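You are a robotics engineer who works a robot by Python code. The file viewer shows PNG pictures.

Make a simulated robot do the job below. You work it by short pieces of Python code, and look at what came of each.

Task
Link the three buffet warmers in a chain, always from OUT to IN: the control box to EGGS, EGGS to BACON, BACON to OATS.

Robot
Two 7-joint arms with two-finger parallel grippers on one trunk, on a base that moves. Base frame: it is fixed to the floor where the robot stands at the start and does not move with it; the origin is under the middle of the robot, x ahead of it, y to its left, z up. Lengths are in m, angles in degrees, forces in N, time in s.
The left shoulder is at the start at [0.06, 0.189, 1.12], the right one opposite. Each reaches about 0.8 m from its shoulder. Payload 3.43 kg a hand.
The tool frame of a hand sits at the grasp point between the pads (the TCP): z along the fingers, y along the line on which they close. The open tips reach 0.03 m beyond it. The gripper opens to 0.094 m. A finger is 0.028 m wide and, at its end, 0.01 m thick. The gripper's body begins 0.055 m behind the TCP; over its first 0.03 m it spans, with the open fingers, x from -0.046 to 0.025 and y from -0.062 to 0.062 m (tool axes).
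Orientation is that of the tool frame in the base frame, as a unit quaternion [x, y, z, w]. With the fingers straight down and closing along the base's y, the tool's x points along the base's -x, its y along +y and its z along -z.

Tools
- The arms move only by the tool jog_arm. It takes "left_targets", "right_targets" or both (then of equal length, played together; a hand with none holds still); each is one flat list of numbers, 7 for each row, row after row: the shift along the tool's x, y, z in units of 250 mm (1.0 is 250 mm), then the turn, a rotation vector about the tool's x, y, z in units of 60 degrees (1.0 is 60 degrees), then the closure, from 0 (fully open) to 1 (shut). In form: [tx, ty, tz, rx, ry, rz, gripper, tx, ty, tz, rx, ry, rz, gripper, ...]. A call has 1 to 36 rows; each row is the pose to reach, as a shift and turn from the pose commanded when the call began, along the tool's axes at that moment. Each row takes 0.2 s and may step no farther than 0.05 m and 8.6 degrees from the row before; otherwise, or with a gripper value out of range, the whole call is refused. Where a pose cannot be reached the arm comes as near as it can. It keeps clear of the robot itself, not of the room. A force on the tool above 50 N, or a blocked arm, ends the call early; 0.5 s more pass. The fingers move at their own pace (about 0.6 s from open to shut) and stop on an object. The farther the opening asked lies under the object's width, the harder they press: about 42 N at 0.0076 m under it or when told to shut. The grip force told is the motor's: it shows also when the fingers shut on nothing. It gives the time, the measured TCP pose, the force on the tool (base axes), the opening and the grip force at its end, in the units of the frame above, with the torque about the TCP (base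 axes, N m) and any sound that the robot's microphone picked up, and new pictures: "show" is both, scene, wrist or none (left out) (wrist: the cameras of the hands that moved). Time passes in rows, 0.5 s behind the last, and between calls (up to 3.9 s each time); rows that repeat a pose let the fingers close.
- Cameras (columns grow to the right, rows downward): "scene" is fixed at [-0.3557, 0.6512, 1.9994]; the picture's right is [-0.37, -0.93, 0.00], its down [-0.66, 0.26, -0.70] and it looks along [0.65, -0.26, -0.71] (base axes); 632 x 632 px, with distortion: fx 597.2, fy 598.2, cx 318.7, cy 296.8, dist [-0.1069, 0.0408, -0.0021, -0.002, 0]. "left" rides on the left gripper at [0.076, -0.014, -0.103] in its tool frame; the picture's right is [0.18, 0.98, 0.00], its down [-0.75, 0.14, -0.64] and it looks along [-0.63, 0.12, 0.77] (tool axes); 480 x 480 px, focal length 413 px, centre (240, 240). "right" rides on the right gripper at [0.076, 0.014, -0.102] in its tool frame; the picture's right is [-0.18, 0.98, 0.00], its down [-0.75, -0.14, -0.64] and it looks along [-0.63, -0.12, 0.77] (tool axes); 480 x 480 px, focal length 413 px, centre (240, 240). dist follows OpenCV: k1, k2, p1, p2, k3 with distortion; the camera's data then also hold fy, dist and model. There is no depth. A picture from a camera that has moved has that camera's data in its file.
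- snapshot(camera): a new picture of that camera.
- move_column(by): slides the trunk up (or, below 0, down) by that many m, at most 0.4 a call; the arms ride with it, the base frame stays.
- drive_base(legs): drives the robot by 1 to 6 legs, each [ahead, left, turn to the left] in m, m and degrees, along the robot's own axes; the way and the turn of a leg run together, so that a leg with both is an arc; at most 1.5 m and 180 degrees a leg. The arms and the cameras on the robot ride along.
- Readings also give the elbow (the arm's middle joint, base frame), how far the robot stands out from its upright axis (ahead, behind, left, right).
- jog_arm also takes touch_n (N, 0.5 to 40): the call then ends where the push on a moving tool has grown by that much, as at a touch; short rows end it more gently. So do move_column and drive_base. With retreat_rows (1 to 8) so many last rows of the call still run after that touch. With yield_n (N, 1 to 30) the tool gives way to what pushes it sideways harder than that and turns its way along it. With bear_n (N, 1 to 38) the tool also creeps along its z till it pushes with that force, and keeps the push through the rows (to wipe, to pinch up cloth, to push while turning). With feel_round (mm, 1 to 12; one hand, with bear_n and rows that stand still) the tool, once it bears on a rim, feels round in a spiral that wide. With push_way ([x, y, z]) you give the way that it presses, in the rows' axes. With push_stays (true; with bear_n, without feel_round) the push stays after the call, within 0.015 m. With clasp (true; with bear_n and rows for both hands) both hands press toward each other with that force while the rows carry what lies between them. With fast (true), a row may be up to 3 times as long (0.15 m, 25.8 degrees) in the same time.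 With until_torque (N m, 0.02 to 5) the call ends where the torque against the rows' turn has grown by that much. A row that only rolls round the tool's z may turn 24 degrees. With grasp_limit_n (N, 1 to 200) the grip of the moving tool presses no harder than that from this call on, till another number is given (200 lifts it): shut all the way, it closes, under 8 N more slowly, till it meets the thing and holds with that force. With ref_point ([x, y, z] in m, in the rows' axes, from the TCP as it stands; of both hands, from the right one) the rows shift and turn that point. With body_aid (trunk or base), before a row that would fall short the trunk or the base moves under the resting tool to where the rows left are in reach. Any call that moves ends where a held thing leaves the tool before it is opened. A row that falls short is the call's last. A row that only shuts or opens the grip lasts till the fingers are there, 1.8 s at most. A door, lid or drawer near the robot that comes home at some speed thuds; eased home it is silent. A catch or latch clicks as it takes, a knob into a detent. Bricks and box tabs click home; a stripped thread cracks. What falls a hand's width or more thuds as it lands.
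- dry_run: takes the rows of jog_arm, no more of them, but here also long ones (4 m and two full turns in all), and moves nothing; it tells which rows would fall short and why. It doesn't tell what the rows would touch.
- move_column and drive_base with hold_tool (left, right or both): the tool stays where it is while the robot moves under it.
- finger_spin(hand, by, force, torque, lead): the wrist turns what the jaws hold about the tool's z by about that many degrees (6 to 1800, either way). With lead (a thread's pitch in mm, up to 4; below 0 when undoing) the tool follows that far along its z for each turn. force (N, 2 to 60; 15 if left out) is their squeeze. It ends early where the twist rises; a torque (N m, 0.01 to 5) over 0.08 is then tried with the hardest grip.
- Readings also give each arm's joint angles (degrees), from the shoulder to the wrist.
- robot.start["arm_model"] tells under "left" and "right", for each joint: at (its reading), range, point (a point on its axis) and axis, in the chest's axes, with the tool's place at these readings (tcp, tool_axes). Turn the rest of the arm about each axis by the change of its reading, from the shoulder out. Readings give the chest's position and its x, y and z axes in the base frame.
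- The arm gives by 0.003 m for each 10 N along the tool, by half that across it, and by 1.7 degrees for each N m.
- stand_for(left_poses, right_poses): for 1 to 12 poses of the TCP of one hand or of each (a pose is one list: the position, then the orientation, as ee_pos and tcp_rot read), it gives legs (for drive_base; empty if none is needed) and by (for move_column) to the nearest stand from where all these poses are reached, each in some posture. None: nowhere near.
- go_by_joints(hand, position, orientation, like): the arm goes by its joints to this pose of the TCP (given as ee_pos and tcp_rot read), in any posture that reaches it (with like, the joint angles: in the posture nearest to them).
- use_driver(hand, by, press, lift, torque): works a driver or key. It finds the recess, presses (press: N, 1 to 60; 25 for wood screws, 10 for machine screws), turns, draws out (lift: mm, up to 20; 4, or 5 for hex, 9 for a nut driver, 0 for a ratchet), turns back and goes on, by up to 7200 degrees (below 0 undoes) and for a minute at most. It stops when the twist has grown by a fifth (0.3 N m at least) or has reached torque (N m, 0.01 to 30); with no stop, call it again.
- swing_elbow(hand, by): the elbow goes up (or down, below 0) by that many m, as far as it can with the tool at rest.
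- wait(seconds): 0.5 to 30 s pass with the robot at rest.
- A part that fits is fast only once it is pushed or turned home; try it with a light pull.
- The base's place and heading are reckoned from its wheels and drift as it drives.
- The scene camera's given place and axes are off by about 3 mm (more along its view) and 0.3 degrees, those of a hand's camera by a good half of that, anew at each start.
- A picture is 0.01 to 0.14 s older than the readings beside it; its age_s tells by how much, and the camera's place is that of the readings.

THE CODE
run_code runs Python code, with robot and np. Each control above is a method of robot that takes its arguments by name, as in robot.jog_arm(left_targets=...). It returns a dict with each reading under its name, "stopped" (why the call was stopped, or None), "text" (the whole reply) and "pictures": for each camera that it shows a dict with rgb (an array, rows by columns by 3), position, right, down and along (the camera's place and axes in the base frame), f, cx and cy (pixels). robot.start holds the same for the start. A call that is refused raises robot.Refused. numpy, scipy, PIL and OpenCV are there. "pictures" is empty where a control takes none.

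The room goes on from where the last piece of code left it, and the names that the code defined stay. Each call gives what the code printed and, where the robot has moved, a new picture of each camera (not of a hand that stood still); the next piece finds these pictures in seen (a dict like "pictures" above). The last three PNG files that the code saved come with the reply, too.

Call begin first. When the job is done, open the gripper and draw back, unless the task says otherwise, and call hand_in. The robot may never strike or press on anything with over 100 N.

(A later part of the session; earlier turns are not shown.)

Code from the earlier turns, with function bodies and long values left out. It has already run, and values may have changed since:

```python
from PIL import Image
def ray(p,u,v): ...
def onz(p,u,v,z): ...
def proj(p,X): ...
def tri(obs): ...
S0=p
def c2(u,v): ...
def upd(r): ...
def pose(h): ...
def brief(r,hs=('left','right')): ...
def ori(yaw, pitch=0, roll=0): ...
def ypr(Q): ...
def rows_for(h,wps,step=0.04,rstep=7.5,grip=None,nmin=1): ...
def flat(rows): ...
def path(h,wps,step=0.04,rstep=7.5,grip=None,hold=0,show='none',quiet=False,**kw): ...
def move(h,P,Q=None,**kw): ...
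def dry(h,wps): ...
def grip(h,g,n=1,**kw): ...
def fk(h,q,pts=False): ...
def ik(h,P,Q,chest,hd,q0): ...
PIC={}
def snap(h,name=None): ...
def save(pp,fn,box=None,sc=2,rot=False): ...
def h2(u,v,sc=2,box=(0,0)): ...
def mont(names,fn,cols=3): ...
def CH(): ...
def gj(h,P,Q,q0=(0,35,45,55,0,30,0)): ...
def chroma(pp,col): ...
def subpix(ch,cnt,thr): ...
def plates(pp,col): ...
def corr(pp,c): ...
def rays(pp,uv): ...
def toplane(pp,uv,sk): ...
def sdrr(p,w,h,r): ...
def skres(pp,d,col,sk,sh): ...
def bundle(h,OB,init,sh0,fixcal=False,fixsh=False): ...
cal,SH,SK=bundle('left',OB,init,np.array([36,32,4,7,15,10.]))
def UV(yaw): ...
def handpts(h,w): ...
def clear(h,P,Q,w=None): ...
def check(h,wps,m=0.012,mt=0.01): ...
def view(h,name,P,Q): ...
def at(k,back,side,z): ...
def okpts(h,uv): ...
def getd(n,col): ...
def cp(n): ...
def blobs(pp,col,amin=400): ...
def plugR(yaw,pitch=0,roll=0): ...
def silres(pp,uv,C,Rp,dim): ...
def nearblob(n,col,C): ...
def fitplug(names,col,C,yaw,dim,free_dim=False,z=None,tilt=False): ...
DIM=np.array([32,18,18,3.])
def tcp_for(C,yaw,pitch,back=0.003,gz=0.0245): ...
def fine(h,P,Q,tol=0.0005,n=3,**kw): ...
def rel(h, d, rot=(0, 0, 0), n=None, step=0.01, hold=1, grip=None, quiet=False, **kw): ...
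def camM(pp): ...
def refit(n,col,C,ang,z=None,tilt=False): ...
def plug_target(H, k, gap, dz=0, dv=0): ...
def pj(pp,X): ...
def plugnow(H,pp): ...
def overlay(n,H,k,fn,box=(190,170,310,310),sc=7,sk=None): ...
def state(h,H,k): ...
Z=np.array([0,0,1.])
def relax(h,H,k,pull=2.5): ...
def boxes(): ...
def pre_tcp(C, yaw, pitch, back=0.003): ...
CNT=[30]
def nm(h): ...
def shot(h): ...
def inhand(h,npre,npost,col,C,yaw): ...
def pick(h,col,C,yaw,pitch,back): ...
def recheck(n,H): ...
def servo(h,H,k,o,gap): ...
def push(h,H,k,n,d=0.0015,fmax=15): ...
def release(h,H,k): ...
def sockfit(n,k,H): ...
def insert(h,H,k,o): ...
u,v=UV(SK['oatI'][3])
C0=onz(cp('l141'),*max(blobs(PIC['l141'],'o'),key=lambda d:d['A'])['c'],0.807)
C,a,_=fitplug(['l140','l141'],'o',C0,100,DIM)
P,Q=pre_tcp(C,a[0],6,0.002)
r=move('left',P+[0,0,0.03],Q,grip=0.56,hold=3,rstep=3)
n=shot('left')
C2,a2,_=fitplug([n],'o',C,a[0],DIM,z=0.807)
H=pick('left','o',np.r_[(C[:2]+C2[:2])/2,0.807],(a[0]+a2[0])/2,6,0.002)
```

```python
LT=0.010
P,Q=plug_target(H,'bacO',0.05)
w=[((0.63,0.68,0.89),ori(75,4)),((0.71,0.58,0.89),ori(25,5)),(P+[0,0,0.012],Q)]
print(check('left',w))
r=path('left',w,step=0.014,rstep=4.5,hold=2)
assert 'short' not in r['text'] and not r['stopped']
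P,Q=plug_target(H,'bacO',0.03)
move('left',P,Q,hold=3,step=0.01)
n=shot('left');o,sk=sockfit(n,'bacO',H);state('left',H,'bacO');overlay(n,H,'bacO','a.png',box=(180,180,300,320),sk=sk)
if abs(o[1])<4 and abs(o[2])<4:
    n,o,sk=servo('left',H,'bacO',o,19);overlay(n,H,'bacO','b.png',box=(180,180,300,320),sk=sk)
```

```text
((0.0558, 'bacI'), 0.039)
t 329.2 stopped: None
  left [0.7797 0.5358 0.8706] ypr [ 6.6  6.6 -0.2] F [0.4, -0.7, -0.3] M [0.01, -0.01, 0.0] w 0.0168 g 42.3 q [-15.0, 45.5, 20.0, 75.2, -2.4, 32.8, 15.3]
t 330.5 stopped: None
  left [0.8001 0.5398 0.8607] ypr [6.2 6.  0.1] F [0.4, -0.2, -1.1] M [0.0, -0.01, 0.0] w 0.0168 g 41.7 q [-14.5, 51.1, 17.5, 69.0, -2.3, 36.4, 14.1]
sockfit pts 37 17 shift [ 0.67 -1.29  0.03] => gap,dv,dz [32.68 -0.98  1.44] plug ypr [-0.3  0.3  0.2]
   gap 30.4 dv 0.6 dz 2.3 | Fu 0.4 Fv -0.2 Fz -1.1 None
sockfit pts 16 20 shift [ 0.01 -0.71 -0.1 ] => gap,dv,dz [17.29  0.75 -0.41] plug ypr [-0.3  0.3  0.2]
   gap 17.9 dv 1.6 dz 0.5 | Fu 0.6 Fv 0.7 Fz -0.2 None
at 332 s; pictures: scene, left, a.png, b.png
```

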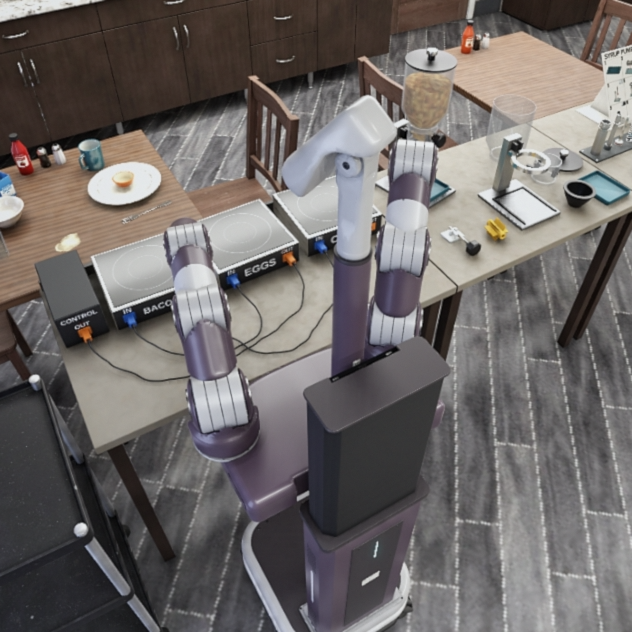

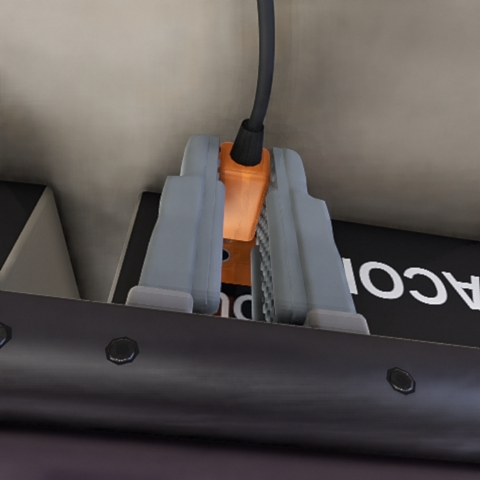

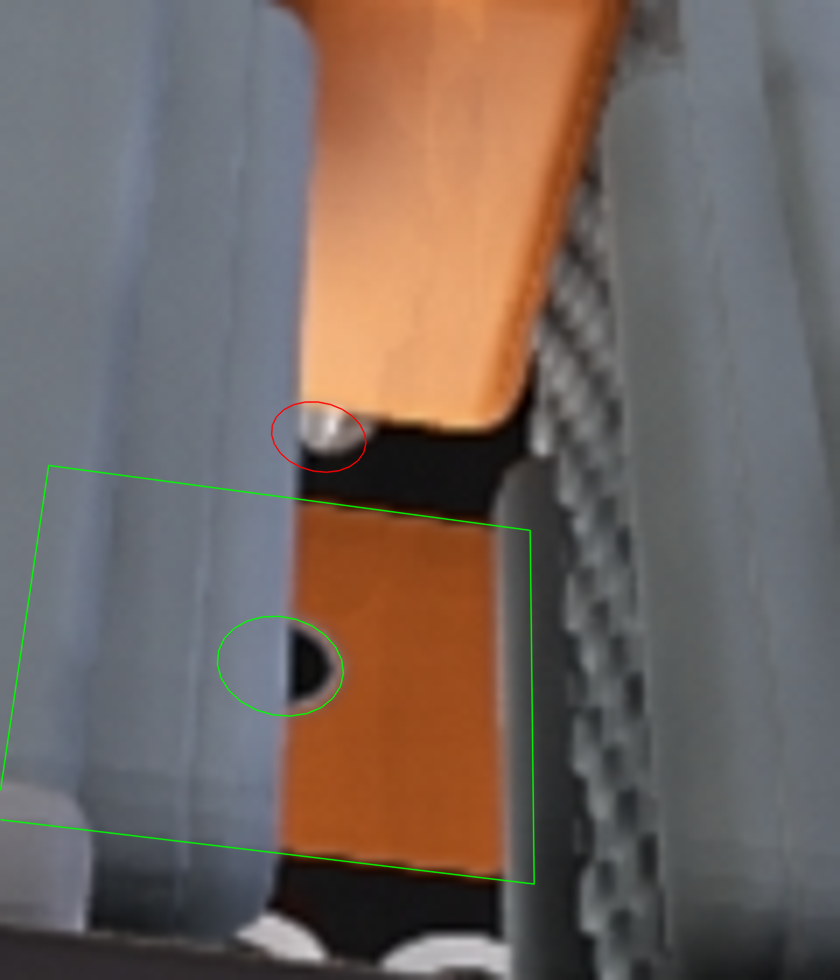

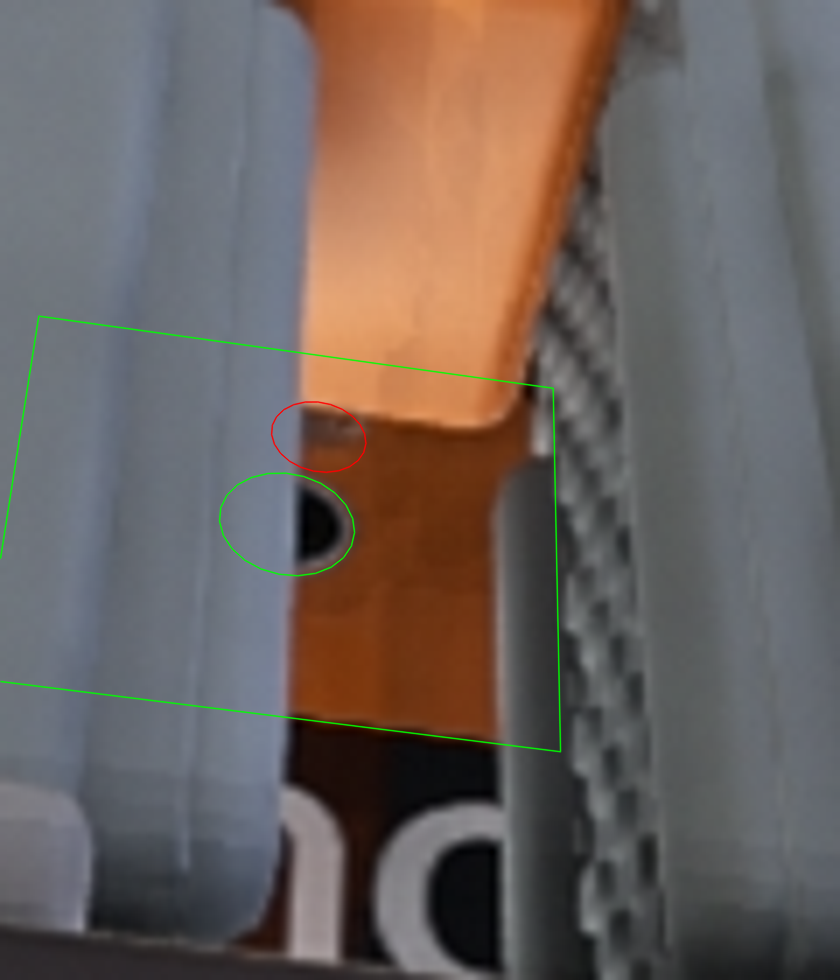

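```python
u,v=UV(SK['bacO'][3])
rel('left',-v*0.0010+Z*0.0002,quiet=True,hold=2)
ok=insert('left',H,'bacO',[18,0,0])
```

```text
gap 8.2 dv 0.5 dz 0.6 | Fu -0.3 Fv 1.1 Fz -0.4 stopped in row 6 (left hand): the force on the tool changed by as much as was asked; the commanded pose now lies on the row's line, as far along as the tool got
    ["stopped in row 6 (left hand): the force on the tool changed by as much as was asked; the commanded pose now lies on the row's line, as far along as the tool got"]
   gap 7.6 dv 1.0 dz 0.7 | Fu -0.2 Fv 2.0 Fz 2.0 None
   gap 6.7 dv 0.1 dz 0.1 | Fu -1.8 Fv 1.2 Fz 0.4 None
   gap 5.4 dv 1.4 dz 0.5 | Fu -4.2 Fv 1.6 Fz 0.9 None
   gap 4.8 dv 0.8 dz 0.6 | Fu -6.6 Fv 1.9 Fz 3.8 None
   gap 4.5 dv 1.6 dz 0.7 | Fu -9.1 Fv 5.5 Fz 4.6 None
   gap 3.7 dv 0.6 dz 0.6 | Fu -10.1 Fv 4.1 Fz 4.1 None
   gap 3.4 dv 0.9 dz 1.6 | Fu -12.7 Fv 2.1 Fz 5.8 None
   gap 1.4 dv 0.8 dz 0.5 | Fu -9.5 Fv 0.6 Fz 5.9 None
   gap -0.1 dv 2.3 dz 0.2 | Fu -9.8 Fv 1.4 Fz 5.0 None
    ['heard: snap']
   gap -2.6 dv 0.3 dz 1.2 | Fu -11.4 Fv 2.6 Fz 6.0 None
   gap -2.7 dv 0.4 dz 1.2 | Fu -15.1 Fv 0.4 Fz 4.1 None
snap True
at 347 s; pictures: scene, left, a.png
```

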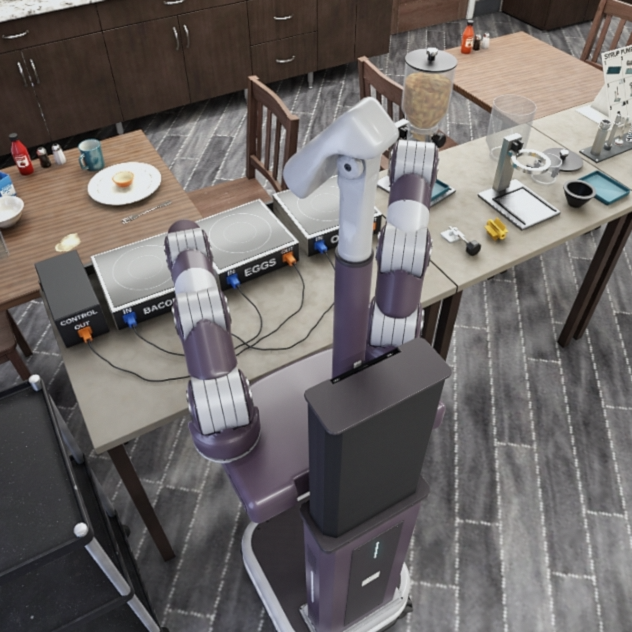

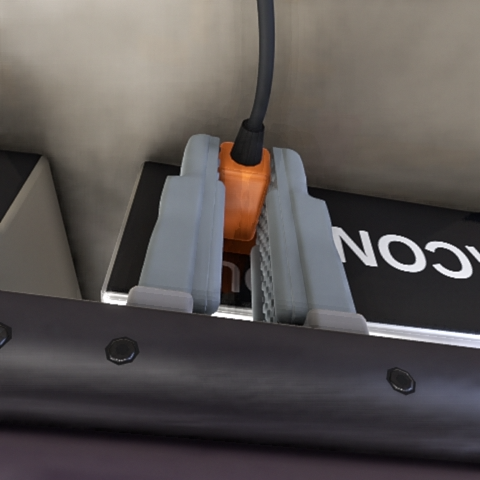

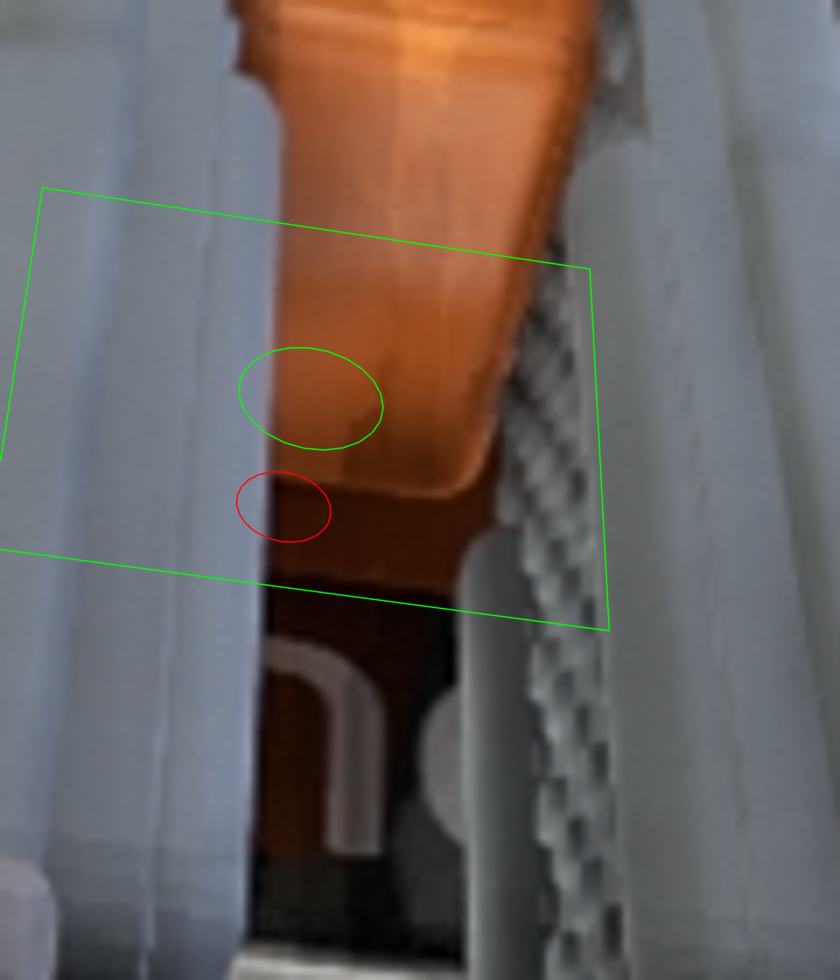

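```python
release('left',H,'bacO')
move('left',(0.77,0.54,0.94),ori(6,6),grip=0,quiet=True)
view('left','l170',(0.74,0.49,0.96),ori(6,3))
view('left','l171',(0.72,0.78,0.96),ori(6,3))
move('left',(0.45,0.80,1.05),ori(8,0),quiet=True)
view('right','r170',(0.78,0.18,0.97),ori(8,3))
move('right',(0.55,0.02,1.03),ori(8,0),quiet=True)
mont(['l171','l170','r170'],'b.png',3)
Image.open('b.png').rotate(180).resize((1920,640),Image.BICUBIC).save('b.png')
```

```text
gap -2.6 dv 0.3 dz 1.1 | Fu -9.8 Fv 2.4 Fz 5.4 None
   gap -2.7 dv 0.3 dz 1.0 | Fu -3.0 Fv 2.1 Fz 3.0 None
   gap -2.7 dv 0.4 dz 0.9 | Fu 1.7 Fv -0.1 Fz 0.9 None
   gap -2.7 dv 0.3 dz 0.9 | Fu 3.2 Fv 1.6 Fz 1.9 None
   gap -2.7 dv 0.4 dz 0.9 | Fu -0.6 Fv 1.3 Fz 3.8 None
t 353.5 stopped: None
  left [0.8319 0.5432 0.8579] ypr [6.3 6.2 0.1] F [-0.1, -0.1, 0.1] M [0.0, -0.01, 0.0] w 0.0467 g 0.1 q [-13.8, 58.8, 13.0, 59.5, -2.1, 42.6, 13.1]
t 354.9 stopped: None
  left [0.8129 0.5384 0.9019] ypr [6.2 6.4 0.2] F [1.1, -1.0, -0.4] M [0.04, -0.03, -0.02] w 0.0467 g 0.1 q [-14.3, 49.2, 14.7, 67.1, -2.2, 42.8, 13.7]
l170 [0.7381 0.4888 0.9632] [6.  3.2 0.2] [-21.4, 32.1, 18.0, 82.7, -1.8, 44.1, 20.3] ((0.0777, 'bacI'), 0.1117)
l171 [0.7226 0.7845 0.958 ] [ 5.8  3.  -0.2] [16.3, 35.4, 17.3, 78.4, 1.7, 46.1, -19.9] ((0.0962, 'ctlO'), 0.1293)
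r170 [0.7783 0.1776 0.9681] [ 8.   3.  -0.2] [13.6, 27.1, 21.0, 87.4, 0.8, 41.6, -13.7] ((0.1331, 'eggI'), 0.1393)
at 366 s; pictures: scene, right, left, a.png, b.png
```

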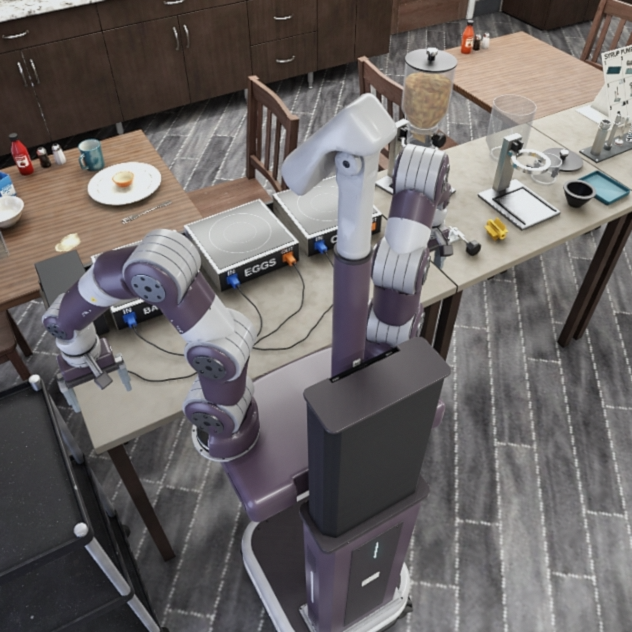

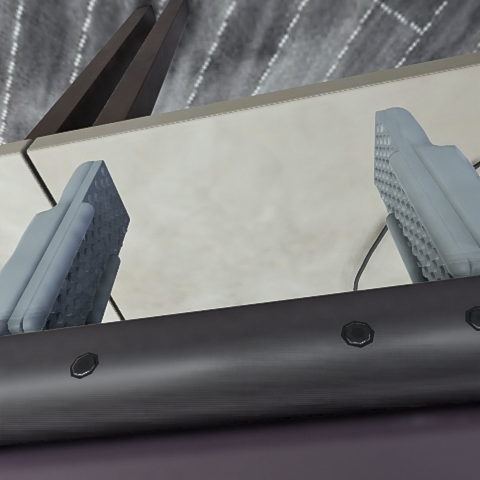

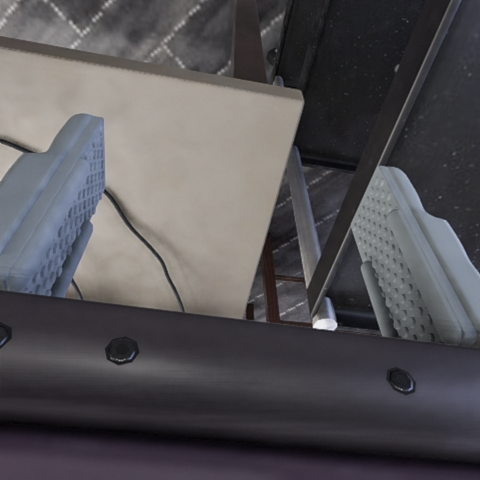

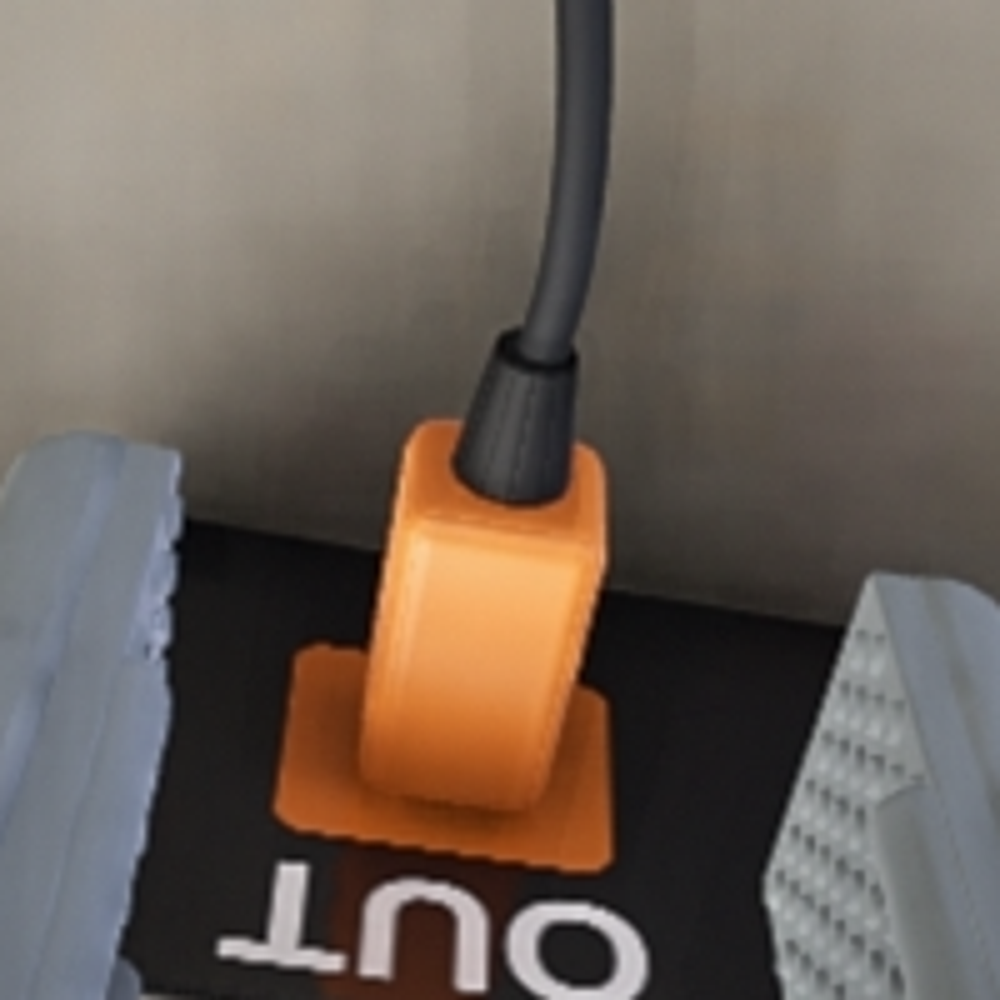

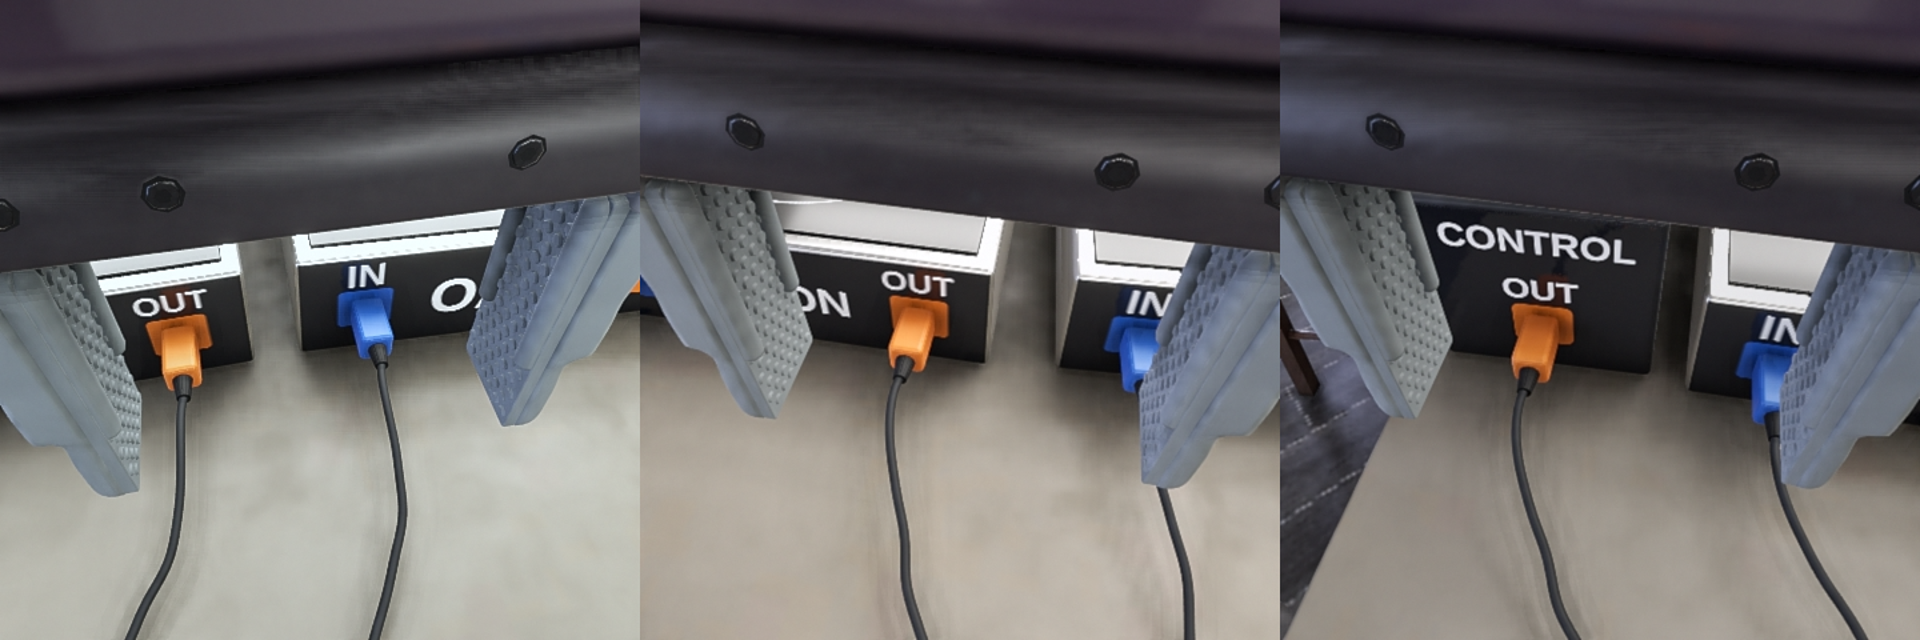

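```python
r=upd(robot.drive_base(legs=[[-0.20,0,0],[0,0,-8.6],[-0.06,-0.37,0]]))
print(r['stopped'],r['robot x, y, heading'],r['left_width'],r['right_width'])
r=upd(robot.wait(seconds=3))
sc=robot.snapshot(camera='scene')['pictures']['scene']
Image.fromarray(sc['rgb']).crop((20,160,430,460)).resize((1640,1200),Image.LANCZOS).save('a.png')
d=np.abs(sc['rgb'].astype(int)-S0['rgb'].astype(int)).max(2).astype(np.uint8)
Image.fromarray(np.clip(d.astype(int)*3,0,255).astype(np.uint8)).resize((1000,1000)).save('b.png')
```

```text
None [-0.0062, 0.0079, -1.0] 0.0939 0.0939
at 374 s; pictures: scene, right, left, a.png, b.png
```

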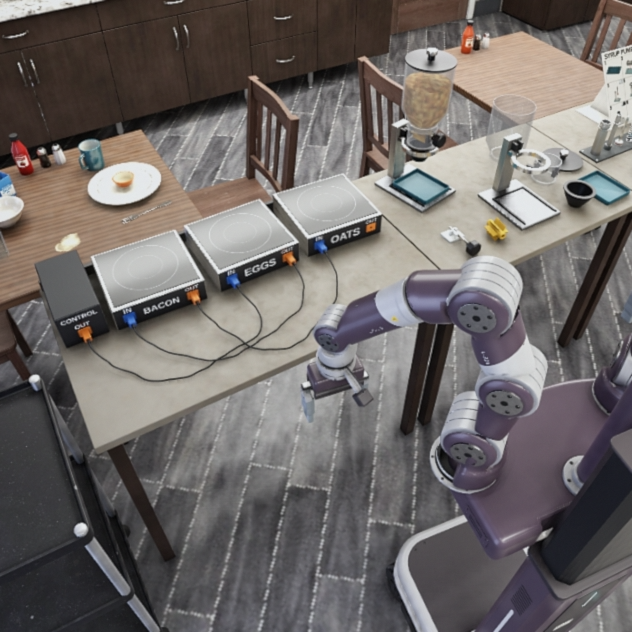

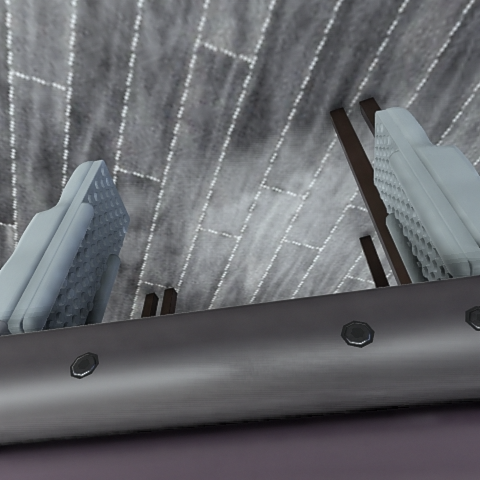

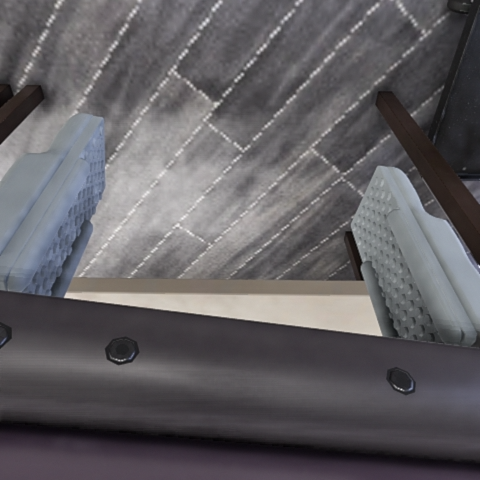

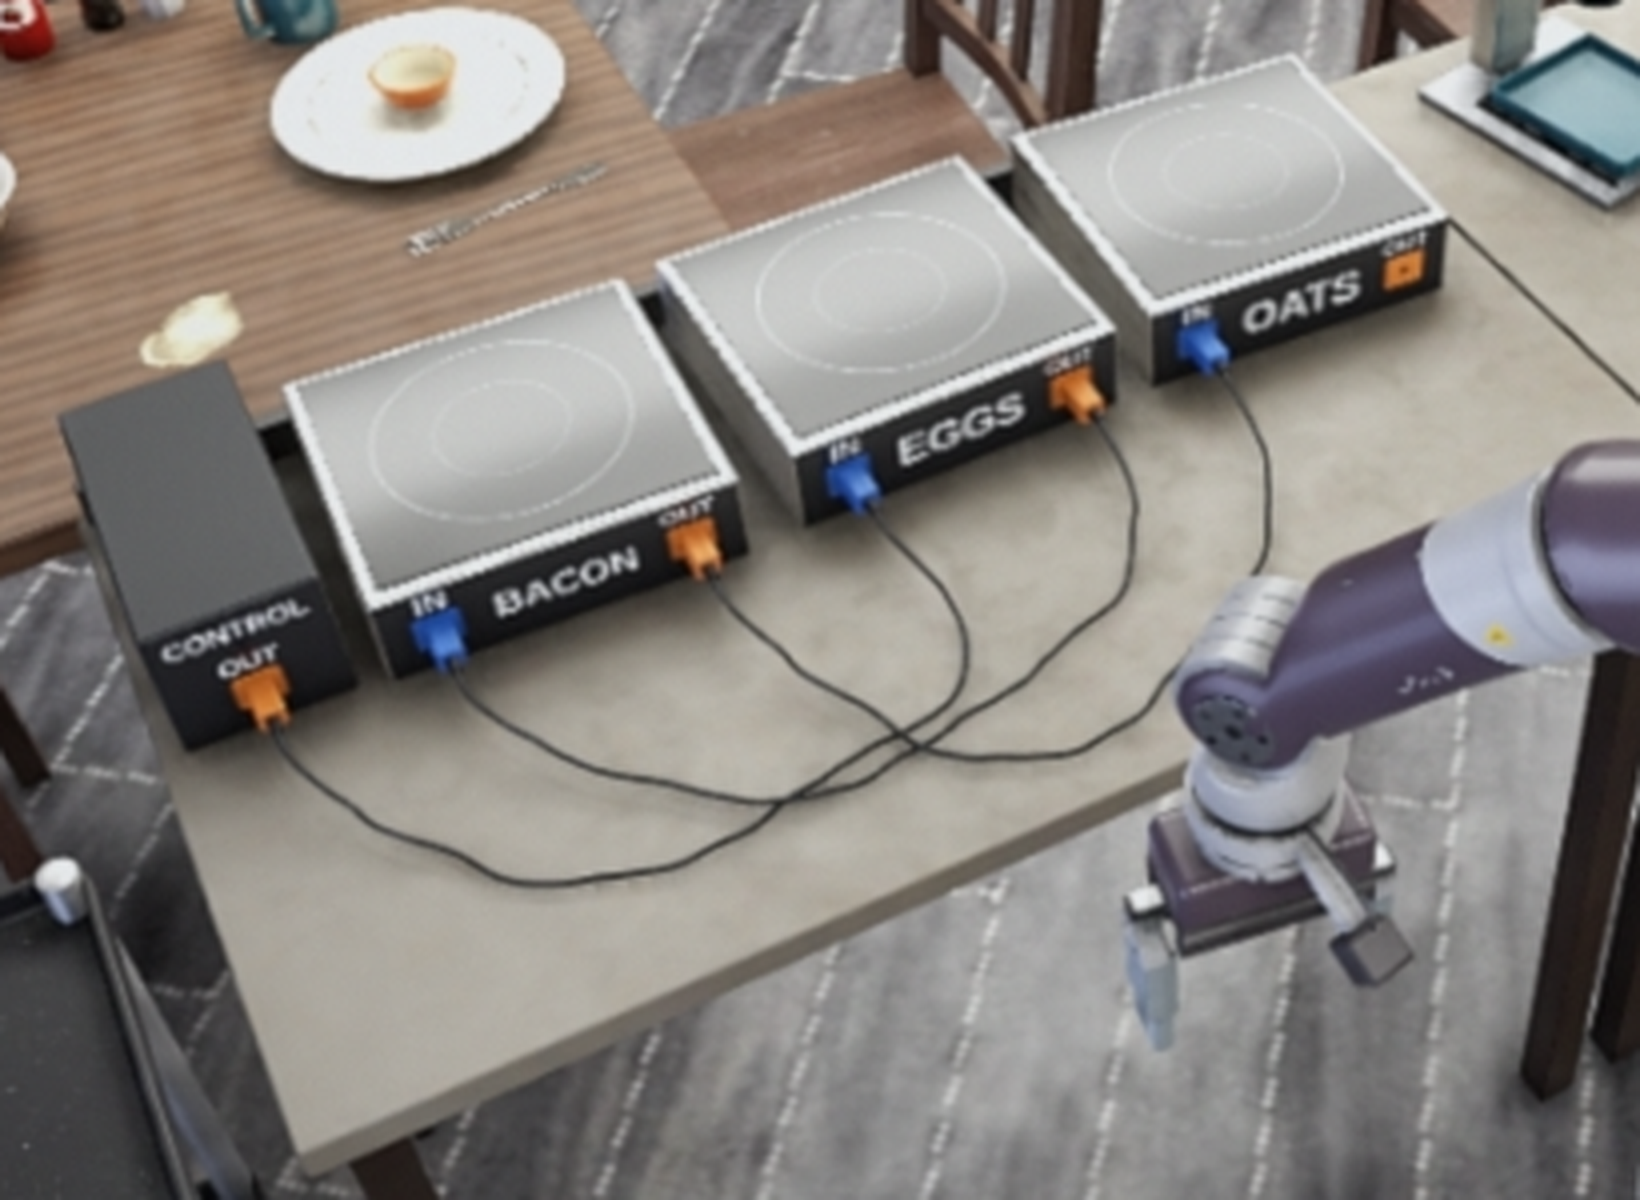

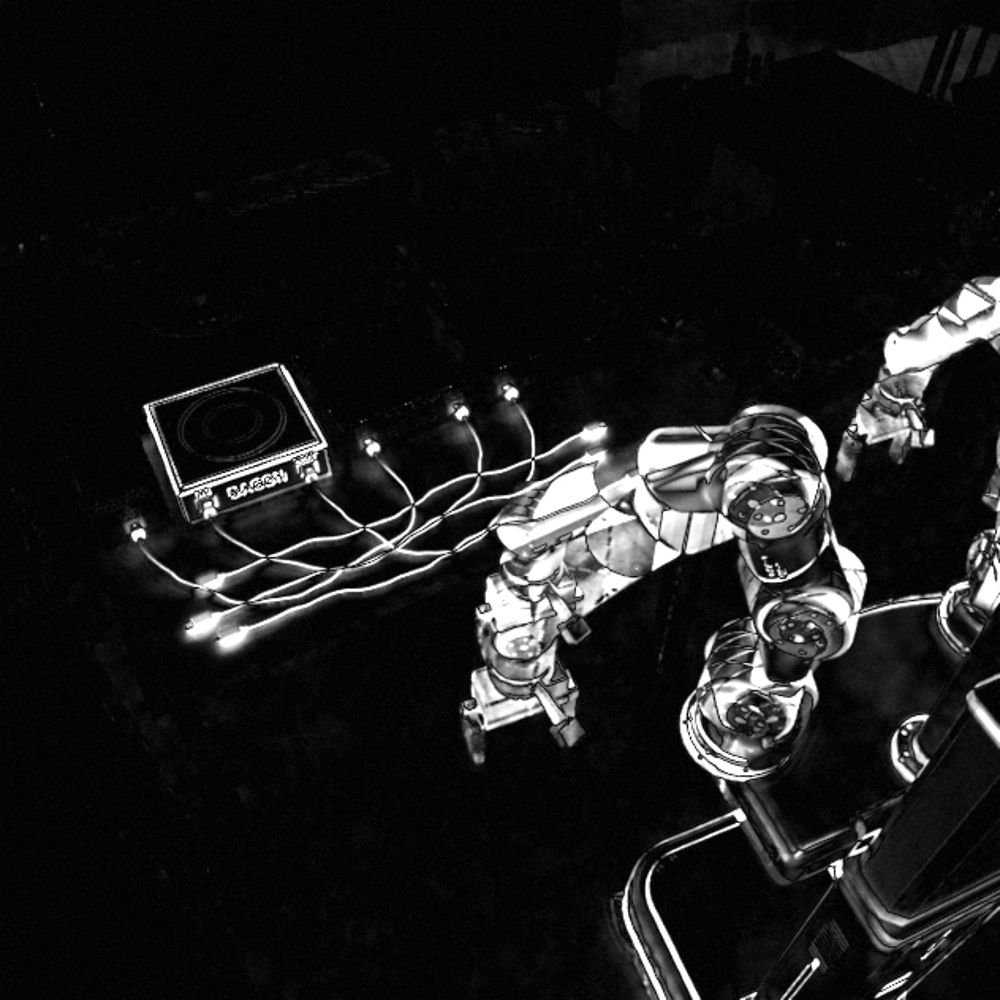

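Request:
hand_in()

```text
Handed in.
```

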